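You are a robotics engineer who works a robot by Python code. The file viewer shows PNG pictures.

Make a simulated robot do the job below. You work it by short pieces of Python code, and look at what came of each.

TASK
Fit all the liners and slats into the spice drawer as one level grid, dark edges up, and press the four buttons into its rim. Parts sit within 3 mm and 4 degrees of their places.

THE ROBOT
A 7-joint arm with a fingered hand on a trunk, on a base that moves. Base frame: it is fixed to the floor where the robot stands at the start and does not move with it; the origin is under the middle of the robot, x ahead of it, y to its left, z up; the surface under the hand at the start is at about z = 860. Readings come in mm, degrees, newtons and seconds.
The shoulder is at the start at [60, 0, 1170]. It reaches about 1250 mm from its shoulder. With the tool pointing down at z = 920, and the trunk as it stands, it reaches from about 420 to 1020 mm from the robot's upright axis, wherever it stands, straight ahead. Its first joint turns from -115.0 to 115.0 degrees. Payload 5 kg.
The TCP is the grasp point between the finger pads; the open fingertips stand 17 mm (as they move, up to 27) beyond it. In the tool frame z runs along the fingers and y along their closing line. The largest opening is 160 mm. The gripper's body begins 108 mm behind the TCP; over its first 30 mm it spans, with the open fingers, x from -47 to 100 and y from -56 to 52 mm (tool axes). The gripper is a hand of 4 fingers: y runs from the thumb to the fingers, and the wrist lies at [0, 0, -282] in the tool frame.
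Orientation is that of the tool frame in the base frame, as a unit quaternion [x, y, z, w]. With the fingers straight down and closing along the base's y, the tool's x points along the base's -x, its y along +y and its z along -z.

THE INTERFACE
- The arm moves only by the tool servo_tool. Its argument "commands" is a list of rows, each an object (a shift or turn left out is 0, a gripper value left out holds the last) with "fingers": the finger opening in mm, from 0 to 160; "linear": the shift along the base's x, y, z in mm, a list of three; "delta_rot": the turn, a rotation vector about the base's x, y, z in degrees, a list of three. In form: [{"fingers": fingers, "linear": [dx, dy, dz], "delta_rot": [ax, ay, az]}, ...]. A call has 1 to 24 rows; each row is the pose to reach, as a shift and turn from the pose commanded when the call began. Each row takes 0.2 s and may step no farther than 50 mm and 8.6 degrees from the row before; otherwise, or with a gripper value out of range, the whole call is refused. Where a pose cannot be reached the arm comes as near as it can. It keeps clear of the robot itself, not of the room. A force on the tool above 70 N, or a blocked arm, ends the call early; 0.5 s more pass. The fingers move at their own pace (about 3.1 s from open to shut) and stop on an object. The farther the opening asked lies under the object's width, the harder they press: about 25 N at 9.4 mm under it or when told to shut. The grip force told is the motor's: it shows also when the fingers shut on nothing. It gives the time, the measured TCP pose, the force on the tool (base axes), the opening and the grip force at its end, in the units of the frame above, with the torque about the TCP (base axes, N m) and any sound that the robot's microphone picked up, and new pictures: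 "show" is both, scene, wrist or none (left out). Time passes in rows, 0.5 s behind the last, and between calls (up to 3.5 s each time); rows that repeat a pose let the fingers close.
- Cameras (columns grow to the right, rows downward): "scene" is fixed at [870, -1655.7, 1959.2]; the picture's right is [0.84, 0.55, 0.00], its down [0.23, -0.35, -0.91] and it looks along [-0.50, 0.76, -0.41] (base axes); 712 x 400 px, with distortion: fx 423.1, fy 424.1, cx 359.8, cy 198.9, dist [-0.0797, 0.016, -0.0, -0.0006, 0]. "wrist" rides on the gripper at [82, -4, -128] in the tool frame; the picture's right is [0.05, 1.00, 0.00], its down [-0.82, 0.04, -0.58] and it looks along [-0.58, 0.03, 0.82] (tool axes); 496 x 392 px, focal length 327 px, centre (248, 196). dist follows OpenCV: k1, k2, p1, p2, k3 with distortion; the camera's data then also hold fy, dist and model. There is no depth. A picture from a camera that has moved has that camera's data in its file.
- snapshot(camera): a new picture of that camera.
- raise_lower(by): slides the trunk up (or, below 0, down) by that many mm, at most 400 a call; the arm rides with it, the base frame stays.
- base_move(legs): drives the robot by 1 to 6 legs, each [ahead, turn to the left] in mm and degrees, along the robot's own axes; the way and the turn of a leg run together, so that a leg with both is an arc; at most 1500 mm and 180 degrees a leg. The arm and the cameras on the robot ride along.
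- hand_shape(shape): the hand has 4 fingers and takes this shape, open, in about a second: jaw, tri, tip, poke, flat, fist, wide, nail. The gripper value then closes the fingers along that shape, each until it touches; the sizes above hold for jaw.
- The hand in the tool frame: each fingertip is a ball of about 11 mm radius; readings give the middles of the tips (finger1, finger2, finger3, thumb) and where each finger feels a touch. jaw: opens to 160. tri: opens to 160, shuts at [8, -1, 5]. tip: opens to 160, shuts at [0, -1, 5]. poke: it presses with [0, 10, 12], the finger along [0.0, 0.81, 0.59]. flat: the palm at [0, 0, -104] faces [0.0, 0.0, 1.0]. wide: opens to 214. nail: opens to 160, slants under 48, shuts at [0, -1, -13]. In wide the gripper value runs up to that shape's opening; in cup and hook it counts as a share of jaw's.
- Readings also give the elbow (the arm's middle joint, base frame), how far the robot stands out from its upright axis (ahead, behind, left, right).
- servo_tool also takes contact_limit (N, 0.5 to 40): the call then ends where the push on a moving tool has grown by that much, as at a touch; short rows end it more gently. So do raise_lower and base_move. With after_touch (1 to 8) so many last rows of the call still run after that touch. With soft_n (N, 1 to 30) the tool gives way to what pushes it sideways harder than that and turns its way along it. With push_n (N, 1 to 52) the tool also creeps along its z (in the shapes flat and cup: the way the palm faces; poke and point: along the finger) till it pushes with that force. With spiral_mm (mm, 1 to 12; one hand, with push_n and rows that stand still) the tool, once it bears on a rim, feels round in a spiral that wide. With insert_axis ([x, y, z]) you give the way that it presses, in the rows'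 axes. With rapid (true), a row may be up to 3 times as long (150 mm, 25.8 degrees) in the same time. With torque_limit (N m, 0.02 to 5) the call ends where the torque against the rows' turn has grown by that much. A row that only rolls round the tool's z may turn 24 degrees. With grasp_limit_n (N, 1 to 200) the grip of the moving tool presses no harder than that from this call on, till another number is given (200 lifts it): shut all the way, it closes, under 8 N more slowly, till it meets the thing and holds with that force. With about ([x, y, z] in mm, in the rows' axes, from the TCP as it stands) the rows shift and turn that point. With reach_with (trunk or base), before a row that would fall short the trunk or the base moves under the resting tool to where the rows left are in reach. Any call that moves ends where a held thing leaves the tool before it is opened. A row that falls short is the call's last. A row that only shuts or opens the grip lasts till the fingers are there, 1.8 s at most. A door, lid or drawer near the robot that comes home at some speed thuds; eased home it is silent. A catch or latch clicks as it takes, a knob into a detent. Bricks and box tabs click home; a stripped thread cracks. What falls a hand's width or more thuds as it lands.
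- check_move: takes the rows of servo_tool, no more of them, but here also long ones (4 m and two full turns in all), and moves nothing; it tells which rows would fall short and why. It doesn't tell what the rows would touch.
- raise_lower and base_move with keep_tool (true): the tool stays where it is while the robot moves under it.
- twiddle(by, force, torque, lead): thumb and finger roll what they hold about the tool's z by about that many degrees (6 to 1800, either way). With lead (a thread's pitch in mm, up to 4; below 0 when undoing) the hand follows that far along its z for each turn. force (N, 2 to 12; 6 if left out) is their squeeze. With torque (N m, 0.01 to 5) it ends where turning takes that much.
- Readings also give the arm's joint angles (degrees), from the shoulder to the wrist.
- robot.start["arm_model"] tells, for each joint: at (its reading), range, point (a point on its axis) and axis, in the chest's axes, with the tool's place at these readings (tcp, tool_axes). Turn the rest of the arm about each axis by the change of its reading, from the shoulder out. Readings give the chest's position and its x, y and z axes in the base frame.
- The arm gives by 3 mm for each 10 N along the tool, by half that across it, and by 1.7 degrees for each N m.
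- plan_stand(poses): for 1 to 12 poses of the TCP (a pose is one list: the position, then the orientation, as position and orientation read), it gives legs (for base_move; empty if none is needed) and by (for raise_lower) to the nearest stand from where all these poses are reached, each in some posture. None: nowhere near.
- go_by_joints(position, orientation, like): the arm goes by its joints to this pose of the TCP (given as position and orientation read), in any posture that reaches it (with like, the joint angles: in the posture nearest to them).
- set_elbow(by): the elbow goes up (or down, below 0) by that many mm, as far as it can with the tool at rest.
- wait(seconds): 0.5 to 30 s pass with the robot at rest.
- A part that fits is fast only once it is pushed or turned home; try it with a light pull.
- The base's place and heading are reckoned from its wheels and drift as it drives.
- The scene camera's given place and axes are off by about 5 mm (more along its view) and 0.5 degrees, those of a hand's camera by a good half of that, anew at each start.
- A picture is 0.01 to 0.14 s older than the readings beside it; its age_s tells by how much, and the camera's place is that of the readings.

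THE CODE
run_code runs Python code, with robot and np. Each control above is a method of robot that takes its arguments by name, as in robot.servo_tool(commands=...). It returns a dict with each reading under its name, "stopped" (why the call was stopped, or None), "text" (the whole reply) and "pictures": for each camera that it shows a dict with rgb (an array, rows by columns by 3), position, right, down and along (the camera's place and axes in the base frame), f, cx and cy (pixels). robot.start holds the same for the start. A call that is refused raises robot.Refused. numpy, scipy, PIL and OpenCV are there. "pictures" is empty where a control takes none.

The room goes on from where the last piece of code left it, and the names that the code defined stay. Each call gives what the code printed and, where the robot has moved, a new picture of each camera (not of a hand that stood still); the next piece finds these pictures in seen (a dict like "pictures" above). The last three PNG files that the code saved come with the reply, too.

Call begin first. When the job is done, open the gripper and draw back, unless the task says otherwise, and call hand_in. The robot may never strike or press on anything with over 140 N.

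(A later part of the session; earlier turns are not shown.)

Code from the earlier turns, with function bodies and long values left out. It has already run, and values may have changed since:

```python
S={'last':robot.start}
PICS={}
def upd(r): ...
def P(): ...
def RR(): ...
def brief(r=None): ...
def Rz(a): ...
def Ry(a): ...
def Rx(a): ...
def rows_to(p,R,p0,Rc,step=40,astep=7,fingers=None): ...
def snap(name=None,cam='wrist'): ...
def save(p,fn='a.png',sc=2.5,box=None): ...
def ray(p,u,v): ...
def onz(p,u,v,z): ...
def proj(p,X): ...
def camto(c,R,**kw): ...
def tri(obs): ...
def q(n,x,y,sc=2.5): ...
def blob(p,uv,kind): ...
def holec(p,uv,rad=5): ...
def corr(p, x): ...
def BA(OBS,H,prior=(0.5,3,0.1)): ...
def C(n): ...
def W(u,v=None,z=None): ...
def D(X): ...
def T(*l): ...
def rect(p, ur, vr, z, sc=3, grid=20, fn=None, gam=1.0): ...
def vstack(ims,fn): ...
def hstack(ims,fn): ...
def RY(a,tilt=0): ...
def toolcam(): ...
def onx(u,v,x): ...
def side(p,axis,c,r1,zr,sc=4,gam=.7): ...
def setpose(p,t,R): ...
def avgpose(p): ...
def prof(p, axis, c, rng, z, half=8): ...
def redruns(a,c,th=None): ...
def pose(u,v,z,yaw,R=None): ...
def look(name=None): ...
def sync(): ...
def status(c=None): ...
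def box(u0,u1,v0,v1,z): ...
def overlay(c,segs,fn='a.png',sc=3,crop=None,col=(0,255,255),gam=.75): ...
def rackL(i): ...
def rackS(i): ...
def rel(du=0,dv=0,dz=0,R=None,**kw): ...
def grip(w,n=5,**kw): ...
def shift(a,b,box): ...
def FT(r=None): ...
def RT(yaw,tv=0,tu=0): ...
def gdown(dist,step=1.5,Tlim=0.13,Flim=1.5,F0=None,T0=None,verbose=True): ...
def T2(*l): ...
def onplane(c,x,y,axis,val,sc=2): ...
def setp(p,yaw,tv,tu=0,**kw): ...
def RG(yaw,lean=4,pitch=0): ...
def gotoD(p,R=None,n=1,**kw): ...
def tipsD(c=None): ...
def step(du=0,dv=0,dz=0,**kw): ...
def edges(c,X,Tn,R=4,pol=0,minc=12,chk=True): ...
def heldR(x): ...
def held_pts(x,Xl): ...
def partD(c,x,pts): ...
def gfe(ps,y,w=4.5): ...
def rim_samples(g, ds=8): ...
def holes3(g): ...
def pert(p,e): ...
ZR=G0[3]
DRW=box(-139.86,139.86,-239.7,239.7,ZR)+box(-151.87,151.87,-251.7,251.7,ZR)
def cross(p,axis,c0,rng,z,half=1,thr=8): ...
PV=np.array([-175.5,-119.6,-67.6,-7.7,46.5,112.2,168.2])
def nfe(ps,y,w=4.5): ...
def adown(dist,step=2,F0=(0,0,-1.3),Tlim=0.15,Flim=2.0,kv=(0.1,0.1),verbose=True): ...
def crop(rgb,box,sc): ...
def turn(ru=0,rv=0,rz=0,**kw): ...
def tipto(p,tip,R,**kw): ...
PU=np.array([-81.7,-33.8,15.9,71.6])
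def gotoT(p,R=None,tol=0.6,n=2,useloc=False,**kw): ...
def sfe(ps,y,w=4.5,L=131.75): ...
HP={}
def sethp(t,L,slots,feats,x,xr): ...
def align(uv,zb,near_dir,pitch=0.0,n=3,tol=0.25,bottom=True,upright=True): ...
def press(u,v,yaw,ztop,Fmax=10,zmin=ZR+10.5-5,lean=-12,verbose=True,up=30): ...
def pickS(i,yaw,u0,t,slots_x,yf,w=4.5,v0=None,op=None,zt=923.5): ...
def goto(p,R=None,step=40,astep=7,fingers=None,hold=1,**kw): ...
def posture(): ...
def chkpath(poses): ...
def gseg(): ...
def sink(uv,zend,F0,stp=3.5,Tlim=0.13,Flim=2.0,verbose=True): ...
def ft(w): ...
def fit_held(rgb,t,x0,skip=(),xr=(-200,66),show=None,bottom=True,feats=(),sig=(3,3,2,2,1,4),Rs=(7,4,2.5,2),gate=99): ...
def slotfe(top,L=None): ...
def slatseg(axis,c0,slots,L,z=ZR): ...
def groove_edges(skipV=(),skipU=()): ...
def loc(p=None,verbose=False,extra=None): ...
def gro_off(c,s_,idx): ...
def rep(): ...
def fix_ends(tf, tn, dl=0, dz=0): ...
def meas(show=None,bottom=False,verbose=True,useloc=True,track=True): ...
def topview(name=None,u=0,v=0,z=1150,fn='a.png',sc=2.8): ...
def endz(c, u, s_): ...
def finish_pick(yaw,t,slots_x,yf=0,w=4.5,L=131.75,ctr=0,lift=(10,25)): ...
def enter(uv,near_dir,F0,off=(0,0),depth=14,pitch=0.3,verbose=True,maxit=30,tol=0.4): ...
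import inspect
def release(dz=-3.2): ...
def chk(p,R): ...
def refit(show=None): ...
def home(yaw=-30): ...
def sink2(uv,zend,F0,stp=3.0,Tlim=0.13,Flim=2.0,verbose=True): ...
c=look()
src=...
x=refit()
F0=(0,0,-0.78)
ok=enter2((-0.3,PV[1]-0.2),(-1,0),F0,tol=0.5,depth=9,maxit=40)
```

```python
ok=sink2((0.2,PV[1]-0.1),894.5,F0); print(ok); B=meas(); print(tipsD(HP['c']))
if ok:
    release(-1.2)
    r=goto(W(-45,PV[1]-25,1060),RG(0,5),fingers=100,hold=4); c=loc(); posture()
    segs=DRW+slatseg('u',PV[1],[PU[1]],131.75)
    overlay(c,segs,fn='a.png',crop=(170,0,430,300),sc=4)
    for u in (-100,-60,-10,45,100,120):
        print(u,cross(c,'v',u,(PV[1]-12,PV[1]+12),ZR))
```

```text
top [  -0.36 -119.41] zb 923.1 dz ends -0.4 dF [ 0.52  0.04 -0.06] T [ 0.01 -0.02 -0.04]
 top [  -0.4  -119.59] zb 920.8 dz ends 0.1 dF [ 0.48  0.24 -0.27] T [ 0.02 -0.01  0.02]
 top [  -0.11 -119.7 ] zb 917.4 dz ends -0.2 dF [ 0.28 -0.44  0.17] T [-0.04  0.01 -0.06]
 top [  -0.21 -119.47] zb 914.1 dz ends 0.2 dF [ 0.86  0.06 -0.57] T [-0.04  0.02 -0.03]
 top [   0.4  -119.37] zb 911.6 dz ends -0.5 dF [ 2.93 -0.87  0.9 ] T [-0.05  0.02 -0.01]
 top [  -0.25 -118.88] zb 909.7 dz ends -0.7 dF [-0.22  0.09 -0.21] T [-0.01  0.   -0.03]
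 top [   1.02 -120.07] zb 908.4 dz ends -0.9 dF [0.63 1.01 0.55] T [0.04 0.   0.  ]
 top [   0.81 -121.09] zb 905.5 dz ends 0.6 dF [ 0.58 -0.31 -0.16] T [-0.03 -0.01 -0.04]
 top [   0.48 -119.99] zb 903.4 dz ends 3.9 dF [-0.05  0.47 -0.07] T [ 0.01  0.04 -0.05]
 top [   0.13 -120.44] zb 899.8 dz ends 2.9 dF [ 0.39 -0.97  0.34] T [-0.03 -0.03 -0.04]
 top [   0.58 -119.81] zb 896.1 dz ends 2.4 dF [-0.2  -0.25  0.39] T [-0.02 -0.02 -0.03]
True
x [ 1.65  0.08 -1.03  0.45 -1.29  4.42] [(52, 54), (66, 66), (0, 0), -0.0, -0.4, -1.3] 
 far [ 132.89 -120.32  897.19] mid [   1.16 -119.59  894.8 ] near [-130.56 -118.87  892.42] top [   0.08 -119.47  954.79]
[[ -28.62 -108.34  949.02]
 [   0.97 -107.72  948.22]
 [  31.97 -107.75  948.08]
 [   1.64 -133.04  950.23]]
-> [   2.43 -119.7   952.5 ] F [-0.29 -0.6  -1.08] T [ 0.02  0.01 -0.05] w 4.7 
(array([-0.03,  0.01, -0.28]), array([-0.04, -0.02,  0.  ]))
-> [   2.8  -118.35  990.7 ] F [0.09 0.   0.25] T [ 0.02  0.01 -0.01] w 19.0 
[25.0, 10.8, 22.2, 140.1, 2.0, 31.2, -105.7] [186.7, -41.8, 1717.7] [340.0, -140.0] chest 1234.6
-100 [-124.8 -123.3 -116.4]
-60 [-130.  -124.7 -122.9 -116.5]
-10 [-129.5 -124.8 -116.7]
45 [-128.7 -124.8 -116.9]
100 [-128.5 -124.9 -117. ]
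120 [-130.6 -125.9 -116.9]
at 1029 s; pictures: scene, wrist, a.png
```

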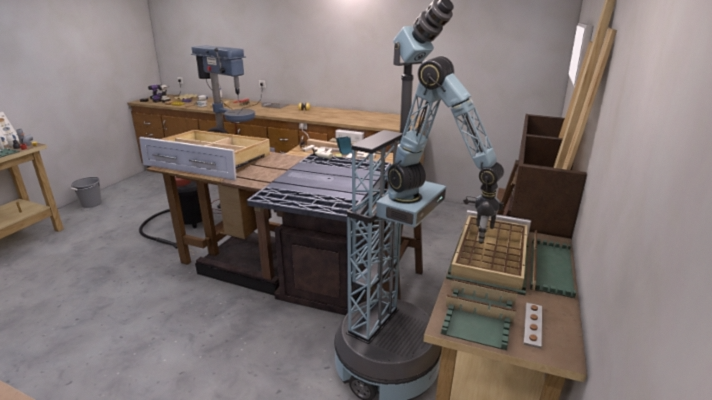

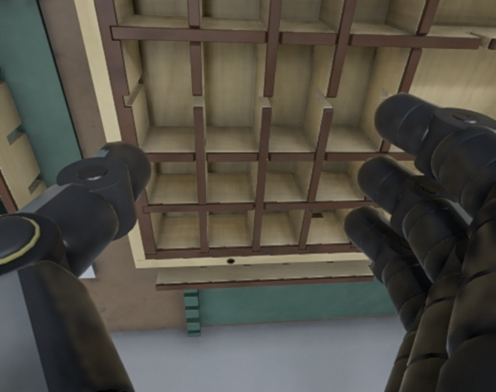

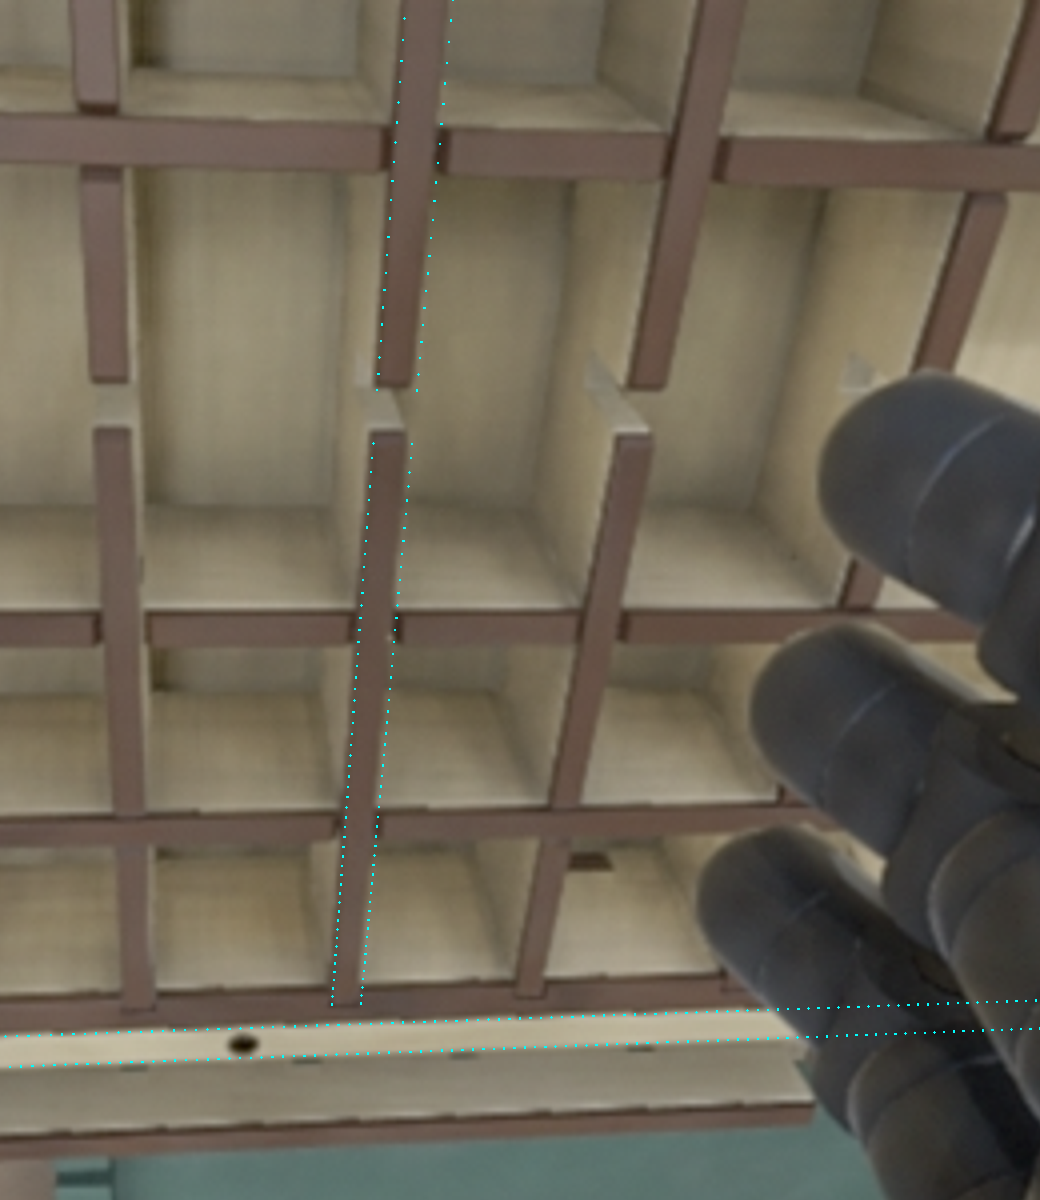

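```python
goto(W(10,-300,1060),RG(-90,4),fingers=70); r=goto(W(10,-465,1030),RG(-180,4),fingers=70,hold=3); posture()
EXTRA=[]; c=look()
for u in (-110,-60,-10,20):
    print(u,cross(c,'v',u,(-480,-445),926))
print(cross(c,'u',-467,(-150,60),926),cross(c,'u',-459,(-150,60),926))
rect(c,(-150,70),(-520,-400),926,sc=4,fn='a.png',gam=.75)
```

```text
[8.1, 30.1, -26.8, 115.7, 17.5, 35.6, 33.3] [338.1, -63.0, 1645.8] [180.0, -280.0] chest 1234.6
-110 [-472.1 -463.6 -460.9]
-60 [-472.  -465.4 -463.9 -461.7 -457.1]
-10 [-472.5 -465.8 -464.1 -462.  -457.4]
20 [-472.4 -465.6 -464.  -462.2 -457.4]
[-132.1   26.6   29.6   31.2   35.4   38.    39.6] [-115.9  -52.5  -44.4   -6.3   -3.7    0.9    3.2    5.2]
at 1035 s; pictures: scene, wrist, a.png
```

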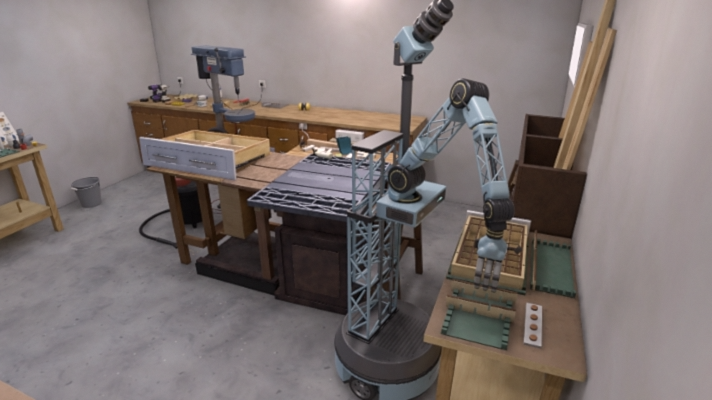

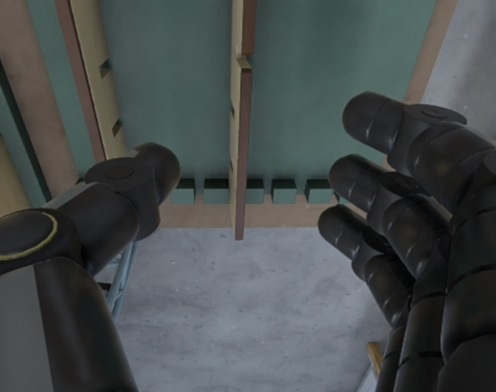

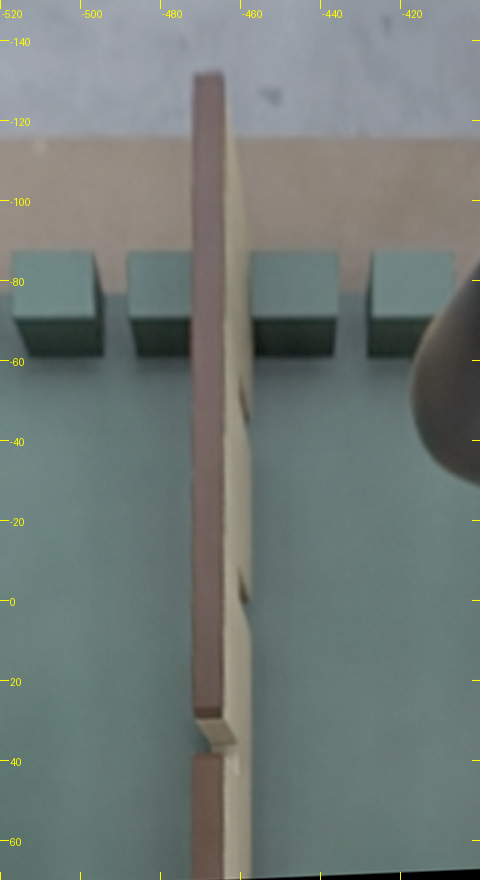

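```python
pickS(4,-180,-3.2,8,{'top':[-PU[1]],'bot':[-PU[0],-PU[2],-PU[3]]},0,op=16,v0=-466.3,zt=923.3)
```

```text
D [  -3.08 -466.57  952.41] cmdD [  -3.2 -466.3  952. ] yaw,rx,ry [179.88  -3.95   0.17] F [-0.04  0.31 -1.1 ] T [-0.03 -0.    0.02] w 16.3 g 0.0 stop None {}
[12.9, 36.6, -21.8, 117.7, 22.0, 26.8, 28.8] [376.4, -89.8, 1613.2]
-> [  -0.86 -466.75  933.5 ] F [-0.05  0.27  0.18] T [0.03 0.03 0.04] w 16.3 
-> [  -0.83 -466.56  928.3 ] F [ 0.54  0.35 -0.22] T [0.   0.01 0.01] w 16.3 
-> [  -1.59 -466.3   923.6 ] F [-0.19  0.14  0.06] T [0.01 0.02 0.01] w 16.3 
D [  -2.51 -466.36  922.57] cmdD [  -3.2 -466.3  923.3] yaw,rx,ry [179.94  -3.98   0.12] F [-0.2  -0.47  0.  ] T [-0.01 -0.03  0.02] w 5.3 g 24.8 stop None {'mean force': [-0.07, -0.27, 0.19], 'touch': [[29.5, 3.0, 5.0], [-0.4, 2.7, 5.6], [-29.6, 2.0, 4.2], [0.2, -5.0, 4.2]]}
[[29.5, 3.0, 5.0], [-0.4, 2.7, 5.6], [-29.6, 2.0, 4.2], [0.2, -5.0, 4.2]]
rack [ 1.8   0.18 -3.51 -0.15 -0.02  6.35] [(44, 45), (66, 66), (45, 47), -0.1, -0.2, -2.1]
[[-132.45 -466.52  926.36]
 [  -0.7  -466.3   926.08]
 [ 131.05 -466.08  925.8 ]
 [  -0.83 -463.82  866.13]]
-> [  -1.14 -465.58  932.  ] F [ 0.21 -0.06 -0.56] T [-0.    0.03 -0.02] w 5.3 
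-> [  -0.96 -465.71  957.8 ] F [-0.14 -0.1  -0.82] T [ 0.06 -0.03  0.  ] w 5.3 
lifted [ 1.8   0.17 -3.43 -0.15 -0.09  6.27] [(52, 52), (65, 65), (47, 52), -0.0, -0.2, -1.8]
at 1047 s; pictures: scene, wrist, a.png
```

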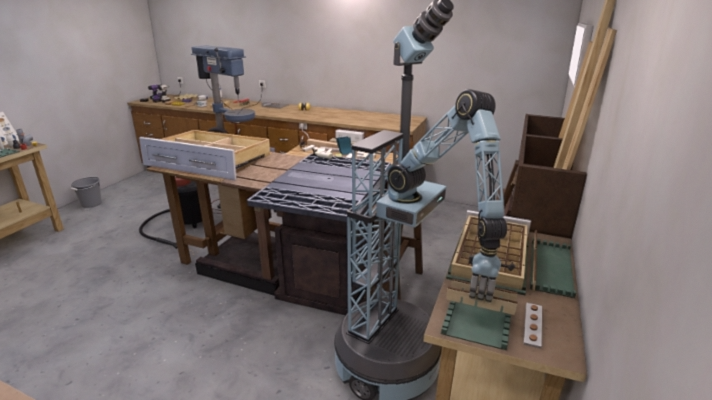

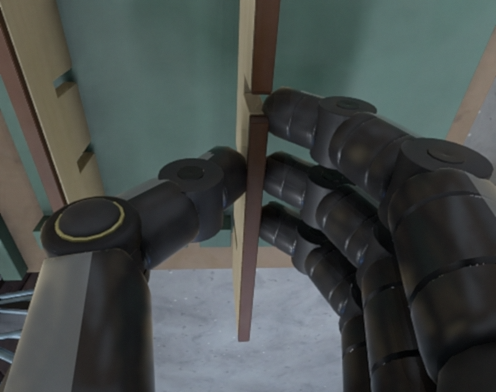

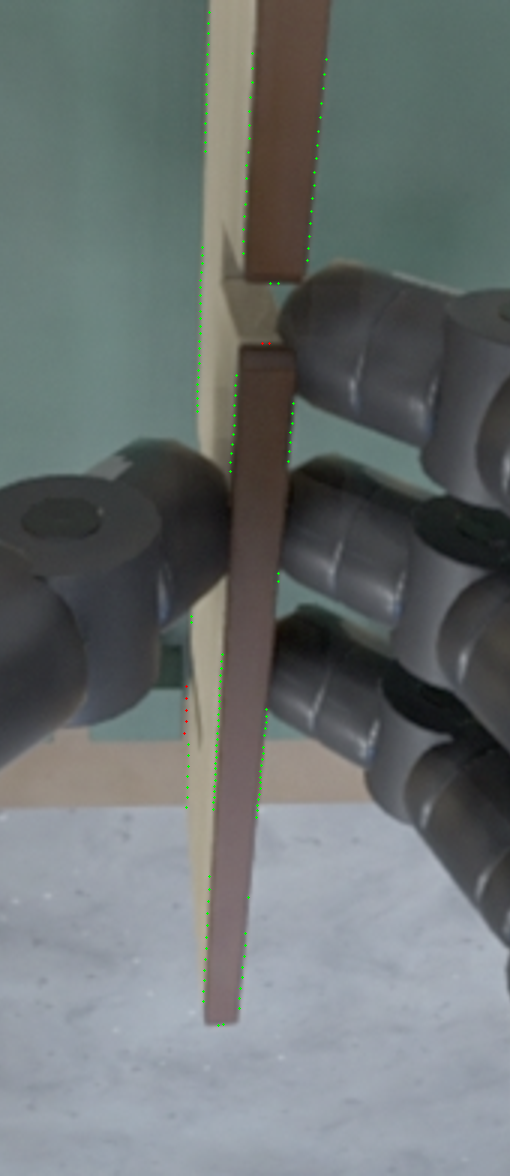

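```python
rel(0,0,70); goto(W(20,-67,1035),RG(-180,6)); goto(W(20,-20,1035),RG(-90,6),astep=6); goto(W(10,40,1035),RG(0,6),astep=6); goto(W(1.5,PV[5],1003),RG(0.1,6),hold=3); posture()
x=refit(); HP['x0']=x.copy(); HP['x']=x.copy()
EXTRA=groove_edges(skipV=(0,1,2,3,5,6),skipU=(0,2,3))
B=align((-0.3,PV[5]-0.2),936.5,(-1,0)); B=meas(bottom=True,show='a.png')
F0=(0,0,-0.78)
ok=enter2((-0.3,PV[5]-0.2),(-1,0),F0,tol=0.5,depth=9,maxit=40); print(ok); B=meas()
```

```text
[-10.0, 22.7, 22.8, 134.1, -7.8, 22.8, -62.8] [279.8, 56.9, 1677.3] [310.0, -160.0] chest 1234.6
refit [ 1.9   0.31 -2.91  0.22 -0.63  6.42] [(52, 54), (63, 66), (25, 36), -0.0, -0.2, -1.2] 4.9
 err far [ 2.15 -1.96 11.03] near [2.18 0.49 7.24] roll 6.43 lean [-0.9  0.5]
 err far [1.27 0.79 0.53] near [1.27 1.19 0.86] roll 6.4 lean [ 0.1 -0.3]
 err far [ 0.04 -1.03 -0.04] near [ 0.05 -0.74  0.4 ] roll 6.42 lean [ 0.1 -0.3]
 err far [ 0.3   1.7  -0.77] near [ 0.31 -0.51 -0.34] roll 6.41 lean [ 0.1 -0.3]
x [ 1.89  0.31 -2.86  0.21 -0.59  6.41] [(53, 54), (63, 65), (31, 31), -0.0, -0.2, -1.2] 
 far [131.75 113.67 935.74] mid [  0.01 112.58 935.95] near [-131.74  111.48  936.15] top [  0.1  112.29 995.94]
 ef 1.7 en -0.5 el 0.3 zf 935.8 zn 936.1 dz 1.9 dF [0.17 0.03 0.33] Tp 0.03
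 ef 0.8 en 0.8 el -0.3 zf 933.6 zn 933.9 dz 0.0 dF [-0.05  0.01  0.34] Tp -0.01
 ef 0.7 en 0.8 el -0.6 zf 933.8 zn 934.0 dz 0.0 dF [ 0.51 -0.08 -0.11] Tp -0.03
 ef 0.6 en 0.5 el -1.5 zf 933.5 zn 933.7 dz 0.0 dF [ 0.12 -0.39 -0.19] Tp -0.01
 ef 0.5 en 0.5 el -1.6 zf 933.5 zn 933.8 dz 1.4 dF [ 0.13 -0.41  0.09] Tp 0.03
 ef -1.2 en -1.1 el 1.0 zf 931.6 zn 931.8 dz 0.0 dF [ 0.38 -0.44 -0.2 ] Tp -0.03
 ef -1.1 en -1.1 el 1.0 zf 931.6 zn 931.9 dz 0.0 dF [ 0.2   0.32 -0.08] Tp -0.00
 ef -0.2 en -0.8 el -0.1 zf 932.7 zn 932.2 dz 0.0 dF [ 0.01  0.17 -0.12] Tp 0.01
 ef 0.3 en 0.1 el 0.0 zf 932.4 zn 931.9 dz 1.4 dF [ 0.04 -0.57  0.29] Tp -0.01
 ef 0.5 en 0.1 el -0.0 zf 931.9 zn 931.4 dz 1.4 dF [-0.2  -0.09  0.26] Tp 0.02
 ef 1.1 en 0.8 el 0.6 zf 930.1 zn 929.3 dz 0.0 dF [-0.37  0.24 -0.69] Tp -0.02
 ef -0.4 en -0.8 el 1.2 zf 929.7 zn 929.2 dz 0.0 dF [-0.31  0.33 -0.05] Tp -0.02
 ef -0.0 en -0.4 el 0.5 zf 929.7 zn 929.0 dz 1.4 dF [-0.19 -0.34  0.04] Tp -0.01
 ef -0.0 en -0.5 el -0.5 zf 928.7 zn 927.9 dz 0.0 dF [ 0.13 -0.05  0.2 ] Tp 0.00
 ef -0.0 en -0.6 el -0.6 zf 927.8 zn 927.2 dz 0.0 dF [ 0.22  0.31 -0.44] Tp 0.04
 ef 0.0 en -0.6 el -0.5 zf 927.9 zn 927.2 dz 0.0 dF [-0.38 -0.09  0.17] Tp 0.01
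 ef 0.3 en 0.1 el 0.4 zf 927.8 zn 926.8 dz 1.4 dF [ 0.1  -0.6   0.38] Tp 0.05
 ef 0.4 en 0.9 el 0.1 zf 927.0 zn 925.6 dz 0.0 dF [ 0.5   0.38 -0.26] Tp 0.07
 ef 0.4 en -0.1 el -0.3 zf 926.7 zn 924.9 dz 1.4 dF [ 0.36 -0.5   0.48] Tp 0.02
 ef 0.3 en -0.1 el -0.3 zf 926.2 zn 924.6 dz 1.4 dF [-0.11 -0.46  0.49] Tp 0.02
 ef 0.3 en 0.5 el -0.0 zf 924.0 zn 922.5 dz 1.4 dF [ 0.27 -0.41  0.21] Tp 0.02
 ef 0.3 en 0.7 el 0.1 zf 923.7 zn 922.2 dz 1.4 dF [ 0.15 -0.82 -0.19] Tp 0.03
True
x [ 1.85  0.29 -2.88  0.21 -0.9   6.44] [(54, 56), (64, 65), (0, 0), -0.0, -0.3, -1.2] 
 far [130.96 112.13 921.59] mid [ -0.79 112.26 920.92] near [-132.53  112.39  920.24] top [ -1.09 112.03 980.91]
at 1078 s; pictures: scene, wrist, a.png
```

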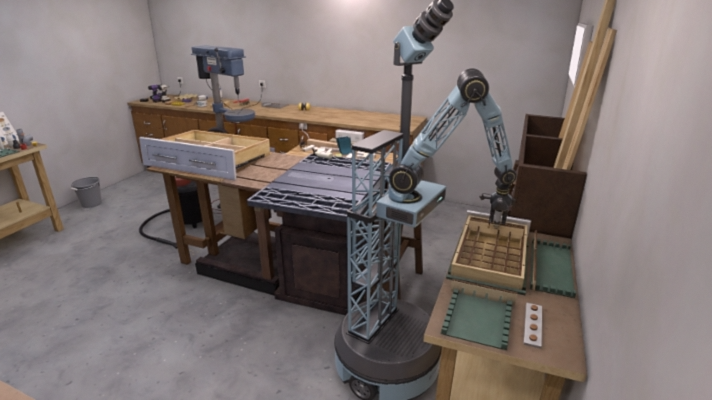

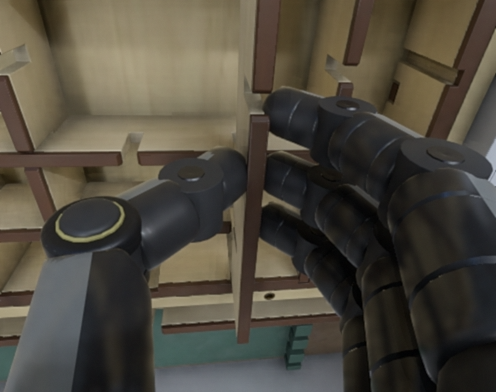

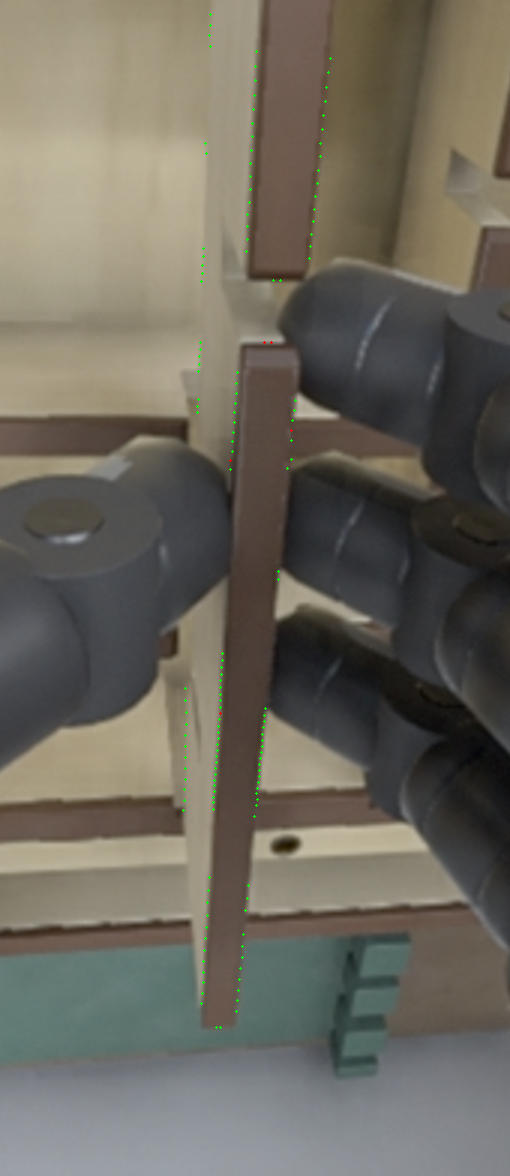

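```python
ok=sink2((0.3,PV[5]-0.3),896,F0); print(ok); B=meas(); print(tipsD(HP['c']))
if ok:
    release(-1.2)
    r=goto(W(-45,PV[5]-25,1060),RG(0,5),fingers=100,hold=4); c=loc(); posture()
    segs=DRW+slatseg('u',PV[5],[PU[1]],131.75)
    overlay(c,segs,fn='a.png',crop=(170,0,430,300),sc=4)
    for u in (-100,-60,-10,45,100,120):
        print(u,cross(c,'v',u,(PV[5]-12,PV[5]+12),ZR))
```

```text
top [ -1.09 112.03] zb 920.9 dz ends 1.3 dF [ 0.23 -0.36  0.32] T [-0.01  0.    0.01]
 top [  0.44 111.79] zb 917.9 dz ends 0.9 dF [0.09 0.22 0.24] T [ 0.02 -0.02 -0.03]
 top [  0.84 112.  ] zb 914.5 dz ends 1.0 dF [ 0.32 -0.21  0.28] T [-0.04 -0.   -0.02]
 top [ -0.02 111.7 ] zb 911.7 dz ends 0.8 dF [-0.26  0.13 -0.03] T [-0.   -0.02 -0.02]
 top [  0.36 111.66] zb 908.9 dz ends 0.4 dF [1.96 0.58 0.6 ] T [ 0.02  0.02 -0.05]
 top [  0.37 111.38] zb 906.4 dz ends 0.1 dF [-0.03  0.42  0.18] T [-0.02  0.02 -0.04]
 top [  0.28 111.77] zb 903.0 dz ends -0.2 dF [ 0.08  0.01 -0.31] T [ 0.03 -0.01 -0.05]
 top [ -0.01 111.45] zb 900.7 dz ends -0.0 dF [-0.01 -0.4   0.1 ] T [-0.07 -0.06 -0.07]
 top [  0.74 112.06] zb 896.9 dz ends 1.4 dF [-0.01 -0.08  0.09] T [ 0.02 -0.01 -0.04]
True
x [ 1.83  0.29 -2.89  0.03 -0.99  6.44] [(46, 54), (64, 66), (0, 0), -0.0, -0.3, -1.2] 
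 far [133.06 112.38 896.45] mid [  1.31 112.27 895.69] near [-130.44  112.17  894.93] top [  0.96 111.99 955.69]
[[-27.81 124.42 948.54]
 [  2.9  123.62 948.49]
 [ 33.2  123.85 948.27]
 [  3.33  98.66 948.47]]
-> [  0.85 111.77 953.1 ] F [ 0.36 -0.25 -0.42] T [-0.01 -0.02 -0.06] w 5.3 
(array([ 0.06,  0.08, -0.3 ]), array([-0.01, -0.03,  0.  ]))
-> [  0.83 112.18 991.1 ] F [-0.21  0.36  0.37] T [-0.01 -0.02  0.02] w 19.1 
[-2.6, 12.1, 29.3, 139.4, -1.7, 28.3, -68.3] [199.8, 25.4, 1715.8] [310.0, -170.0] chest 1234.6
-100 [102.5 104.3 106.1 107.9 109.4 116.1]
-60 [102.5 108.  109.7 123.1]
-10 [102.7 107.7 116. ]
45 [104.4 107.8 115.7]
100 [104.3 107.6 115.7]
120 [102.  106.7 115.8]
at 1090 s; pictures: scene, wrist, a.png
```

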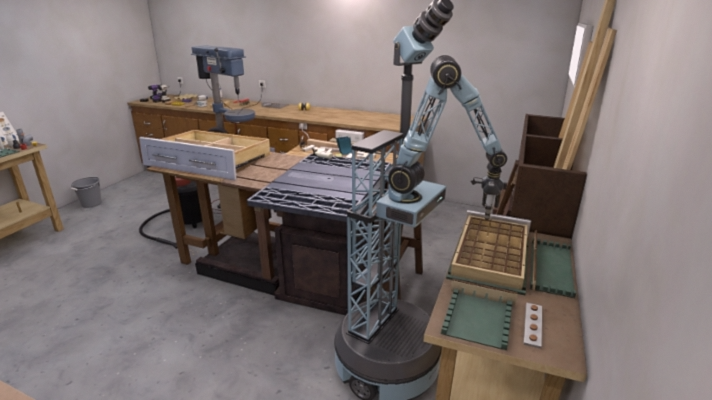

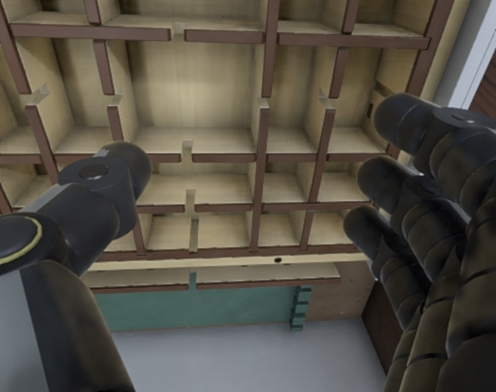

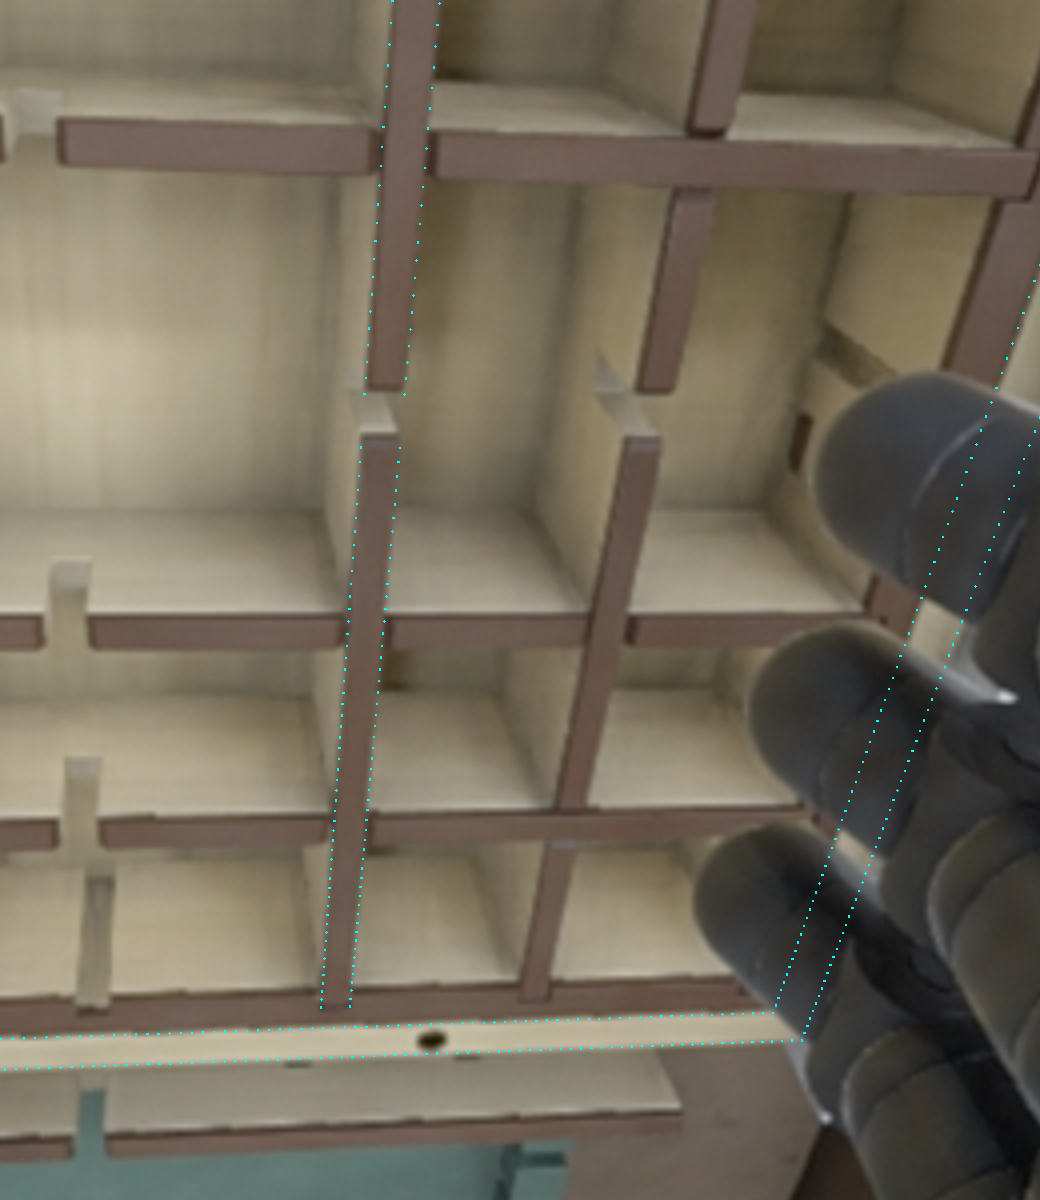

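```python
EXTRA=groove_edges(skipV=(0,1,2,3,5,6),skipU=(0,2,3))
goto(W(80,0,1060),RG(45,5),fingers=100); r=goto(W(-34,0,1040),RG(90,6),fingers=100,hold=3); posture(); c=loc(verbose=True); PICS['b_before']=c
print(chk([-34,0,950],RG(90,6))[:200])
for v in (PV[2],PV[3],PV[5],PV[6]):
    print(v,cross(c,'u',v-0.5,(-50,-20),ZR))
print(cross(c,'u',229.3,(-50,-20),ZR))
r=goto(W(196,-5,1020),RG(90,6),fingers=70,hold=3); posture(); c=loc(verbose=True)
for v in (-20,80,160): print(v,cross(c,'u',v,(185,215),926))
print(cross(c,'v',196,(20,245),926))
```

```text
[18.4, 20.0, 43.1, 136.6, -20.7, 36.6, -149.9] [262.3, -33.4, 1692.3] [360.0, -70.0] chest 1235.0
loc [ 1.41  0.69 -0.6 ] [ 0.02 -0.03  0.  ] 179 0
every row is in reach
fingertips at the last pose, as now bent (base frame): [[381.0, 100.0, 949.0], [375.0, 130.0, 949.0], [369.0, 159.0, 949.0], [494.0, 153.0, 939.0]]
-67.6 [-39.5 -26.9]
-7.7 [-41.2 -38.9 -30.1 -28.4]
112.2 [-40.7 -38.6 -29.5]
168.2 [-40.8 -38.6 -33.7]
[-39. -30.]
[10.7, 40.8, 36.6, 103.9, -28.4, 51.7, -151.3] [410.2, -40.7, 1588.0] [360.0, -50.0] chest 1235.0
loc [ 1.   -0.56 -0.88] [-0.02 -0.02  0.  ] 135 1
-20 [192.1 198.9 200.4 204.4 206.  208.1]
80 [192.  199.2 200.7 204.6 206.4 208.2 211.4]
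160 [191.9 193.5 199.  201.  203.2 205.  207.1 209.9]
[ 35.4  42.5  44.3  46.2  48.5 228.3]
at 1096 s; pictures: scene, wrist
```

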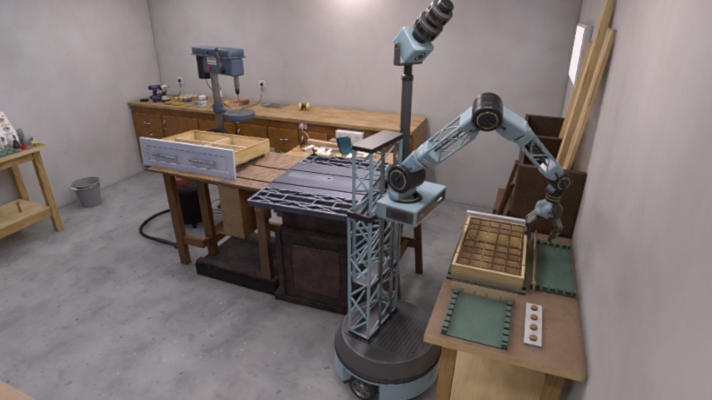

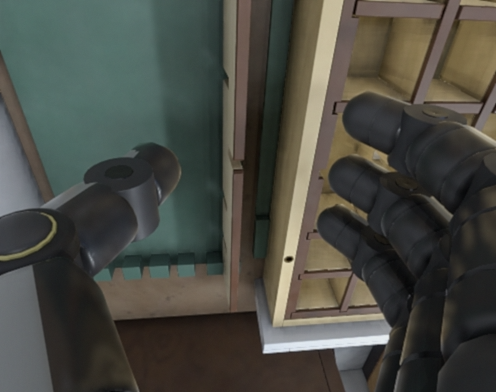

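```python
R=RG(90,8); r=goto(W(196,-4.3,975),R,fingers=15,hold=2)
while abs(S['last']['grip_width']-15)>2.5: r=grip(15,4)
r=gotoT([196,-4.3,948],R,useloc=True); c=loc(); print(tipsD(c))
step(0,0,-12,step=3,contact_limit=5); step(0,0,-6,step=2,contact_limit=6); step(3,0,0,step=1.5); step(3,0,0,step=1.5); print(S['last'].get('touch'))
for i in range(5):
    F,Tq=step(0.3,0,-1.4)
    if np.linalg.norm(F)>3: break
c=loc(); print(tipsD(c),S['last'].get('touch'))
```

```text
[[178.36 -35.11 943.44]
 [177.15  -4.41 944.49]
 [177.44  24.79 944.82]
 [215.2   -4.38 940.74]]
-> [195.12  -6.79 936.9 ] F [-0.08 -0.11  0.05] T [-0.02  0.   -0.02] w 15.2 
-> [194.79  -5.91 929.8 ] F [ 0.59 -0.09 -0.08] T [-0.03 -0.05 -0.01] w 15.2 
-> [198.24  -4.45 930.4 ] F [0.13 0.2  0.03] T [ 0.    0.01 -0.01] w 15.2 
-> [201.96  -5.2  931.6 ] F [ 0.29  0.16 -0.16] T [-0.01 -0.03  0.  ] w 15.2 
None
-> [201.57  -4.61 930.5 ] F [-0.37  0.38 -0.16] T [ 0.    0.   -0.02] w 15.2 
-> [202.2   -5.55 928.4 ] F [-0.04 -0.    0.02] T [ 0.02 -0.01 -0.01] w 15.2 
-> [201.43  -5.8  927.1 ] F [ 0.45 -0.17 -0.75] T [ 0.01 -0.01 -0.01] w 15.2 
-> [202.51  -5.   925.  ] F [ 0.42  0.37 -0.15] T [ 0.    0.   -0.01] w 15.2 
-> [203.16  -4.31 924.3 ] F [-0.08  0.29 -0.31] T [-0.01  0.    0.01] w 15.2 
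[[185.16 -33.84 919.33]
 [183.96  -3.14 920.38]
 [184.28  26.06 920.7 ]
 [222.02  -3.13 916.64]] None
at 1108 s; pictures: scene, wrist
```

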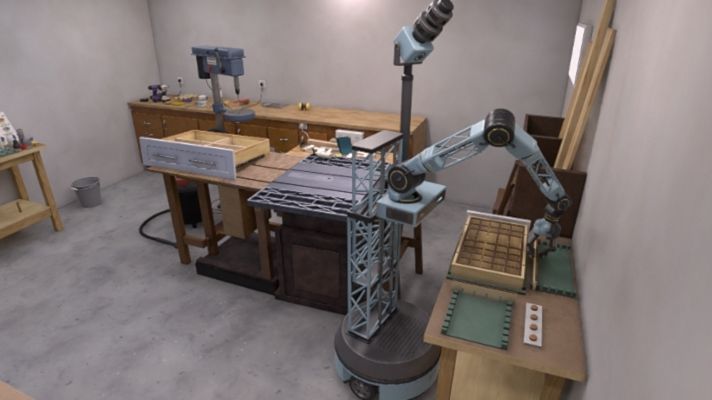

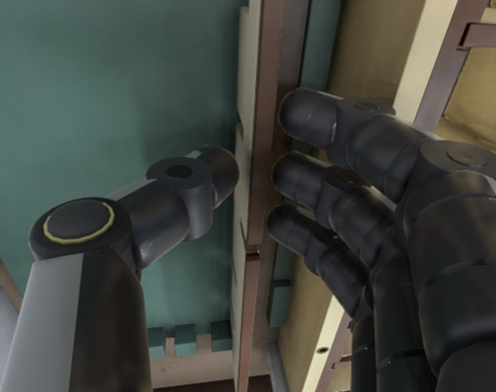

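```python
step(0,0,-1.5)
finish_pick(90,8,{'top':[-PV[4]],'bot':[-PV[k] for k in (0,1,2,3,5,6)]},L=231.75,ctr=-4.2); step(0,0,25,step=8); x=refit(); print(HP['feats'])
```

```text
-> [202.2   -4.02 922.8 ] F [ 0.27  0.03 -0.32] T [ 0.03  0.   -0.02] w 15.2 
D [201.6   -3.46 921.99] cmdD [203.5  -4.3 921.5] yaw,rx,ry [89.89  0.16  8.37] F [0.23 0.67 0.  ] T [-0.   -0.02  0.01] w 3.8 g 24.4 stop None {'mean force': [-0.3, -0.32, 0.01], 'touch': [[29.9, 5.6, 5.3], [-0.2, 5.3, 5.3], [-30.1, 4.8, 5.2], [-0.1, -3.2, 4.9]]}
[[29.9, 5.6, 5.3], [-0.2, 5.3, 5.3], [-30.1, 4.8, 5.2], [-0.1, -3.2, 4.9]]
rack [ 1.83  2.26 -3.89 -0.31 -0.    6.91] [(40, 48), (79, 79), (60, 63), None, -0.1]
[[ 199.21  226.46  926.79]
 [ 199.93   -5.29  926.16]
 [ 200.66 -237.04  925.53]
 [ 198.4    -5.13  866.18]]
-> [204.1  -4.7 931.5] F [-0.43  0.1  -0.93] T [-0.01  0.   -0.04] w 3.8 
-> [203.36  -6.9  958.3 ] F [ 0.07 -0.07 -1.12] T [ 0.    0.02 -0.03] w 3.8 
lifted [ 1.88  2.27 -3.86 -0.36  0.05  6.9 ] [(51, 55), (80, 80), (64, 67), None, -0.1]
-> [203.81  -4.65 981.7 ] F [-0.28  0.13 -1.05] T [ 0.02 -0.   -0.02] w 3.8 
refit [ 2.16  2.24 -3.65 -0.31 -0.31  6.86] [(52, 52), (79, 79), (63, 66), None, -0.0] 3.8
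[(np.float64(-41.0), -1, 0, 0, 1), (np.float64(-51.0), 1, 0, 3, 1)]
at 1114 s; pictures: scene, wrist, a.png
```

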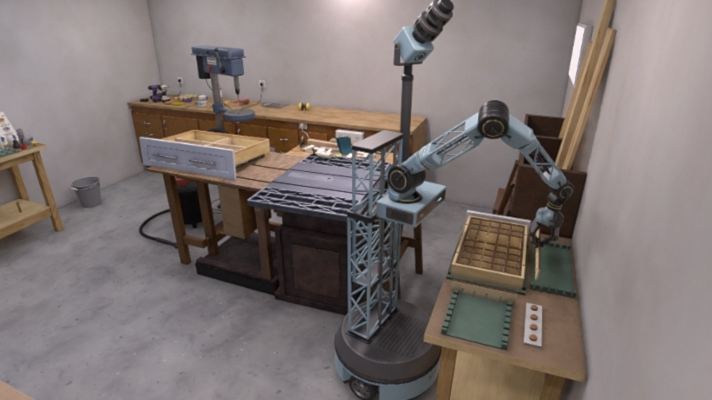

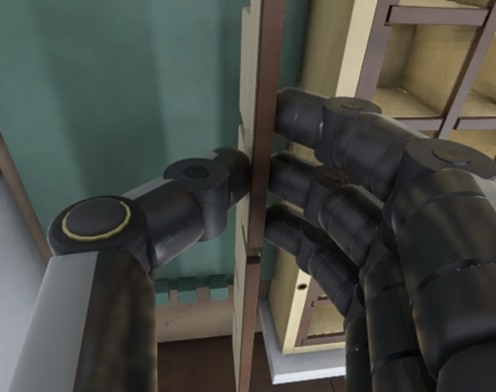

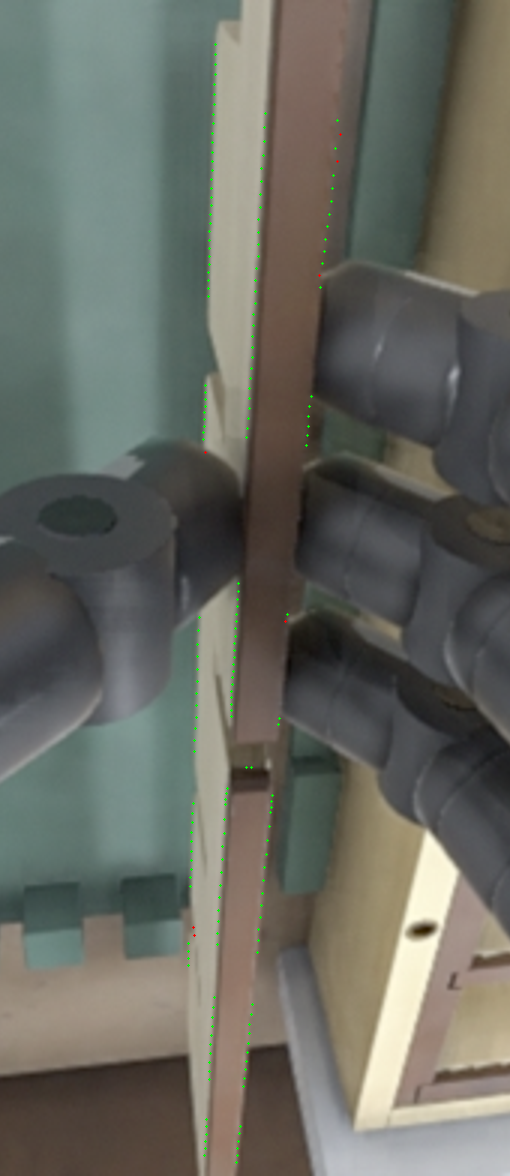

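```python
goto(W(203.5,-3,1014),RG(90,6.9),step=12); goto(W(-34,0,1014),step=20,hold=2); posture()
x=refit(); x[0]=1.9; HP['x0']=x.copy(); HP['x']=x.copy()
EXTRA=groove_edges(skipV=(0,1,2,3,5,6),skipU=(0,1,2,3))
B=align((-34.4,-1.0),938.5,(0,-1)); B=meas(bottom=True,show='a.png'); F0,_=FT(robot.wait(seconds=0.5)); print(F0); posture()
c=HP['c']
for v in (PV[2],PV[3],PV[5],PV[6]):
    print(v,cross(c,'u',v-0.5,(-50,-20),ZR))
overlay(c,DRW+slatseg('v',-82.4,[PV[1],PV[2],PV[4],PV[5]],231.75)+slatseg('v',15.7,[PV[0],PV[1],PV[2],PV[4],PV[5],PV[6]],231.75)+slatseg('v',71.4,[PV[1],PV[4],PV[5]],231.75),fn='b.png',sc=2)
```

```text
[16.7, 23.5, 41.4, 136.8, -24.7, 34.9, -146.4] [285.9, -35.3, 1679.6] [360.0, -70.0] chest 1234.6
refit [ 1.66  2.05 -3.52 -0.68  0.22  6.49] [(50, 51), (75, 81), (49, 60), None, 0.0] 4.1
 err far [-4.23  0.43 19.74] near [-0.37  0.45 21.15] roll 6.49 lean [0.6 0.2]
 err far [-0.92 -0.41  0.63] near [-1.25 -0.41 -0.63] roll 6.4 lean [ 0.2 -0.2]
 err far [1.4  0.68 0.16] near [ 1.77  0.68 -0.45] roll 6.45 lean [ 0.1 -0.1]
 err far [-0.7  -0.41 -0.18] near [ 0.09 -0.41 -0.7 ] roll 6.41 lean [ 0.2 -0.1]
x [ 1.85  2.02 -3.52 -0.7   0.04  6.39] [(50, 50), (73, 81), (48, 60), None, 0.1] 
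 far [-35.11 230.35 938.43] mid [-34.71  -1.39 938.08] near [ -34.31 -233.14  937.72] top [-34.51  -1.49 998.08]
[ 0.12  0.17 -1.2 ]
[14.6, 25.8, 38.7, 137.2, -27.9, 31.9, -143.5] [304.6, -38.2, 1669.3] [360.0, -70.0] chest 1234.2
-67.6 [-41.1 -39.3 -34.7 -29.7 -27.9]
-7.7 [-41.3 -39.6 -32.3 -30. ]
112.2 [-39.5 -31.9 -29.5]
168.2 [-41.9 -40.  -29.5]
at 1121 s; pictures: scene, wrist, a.png, b.png
```

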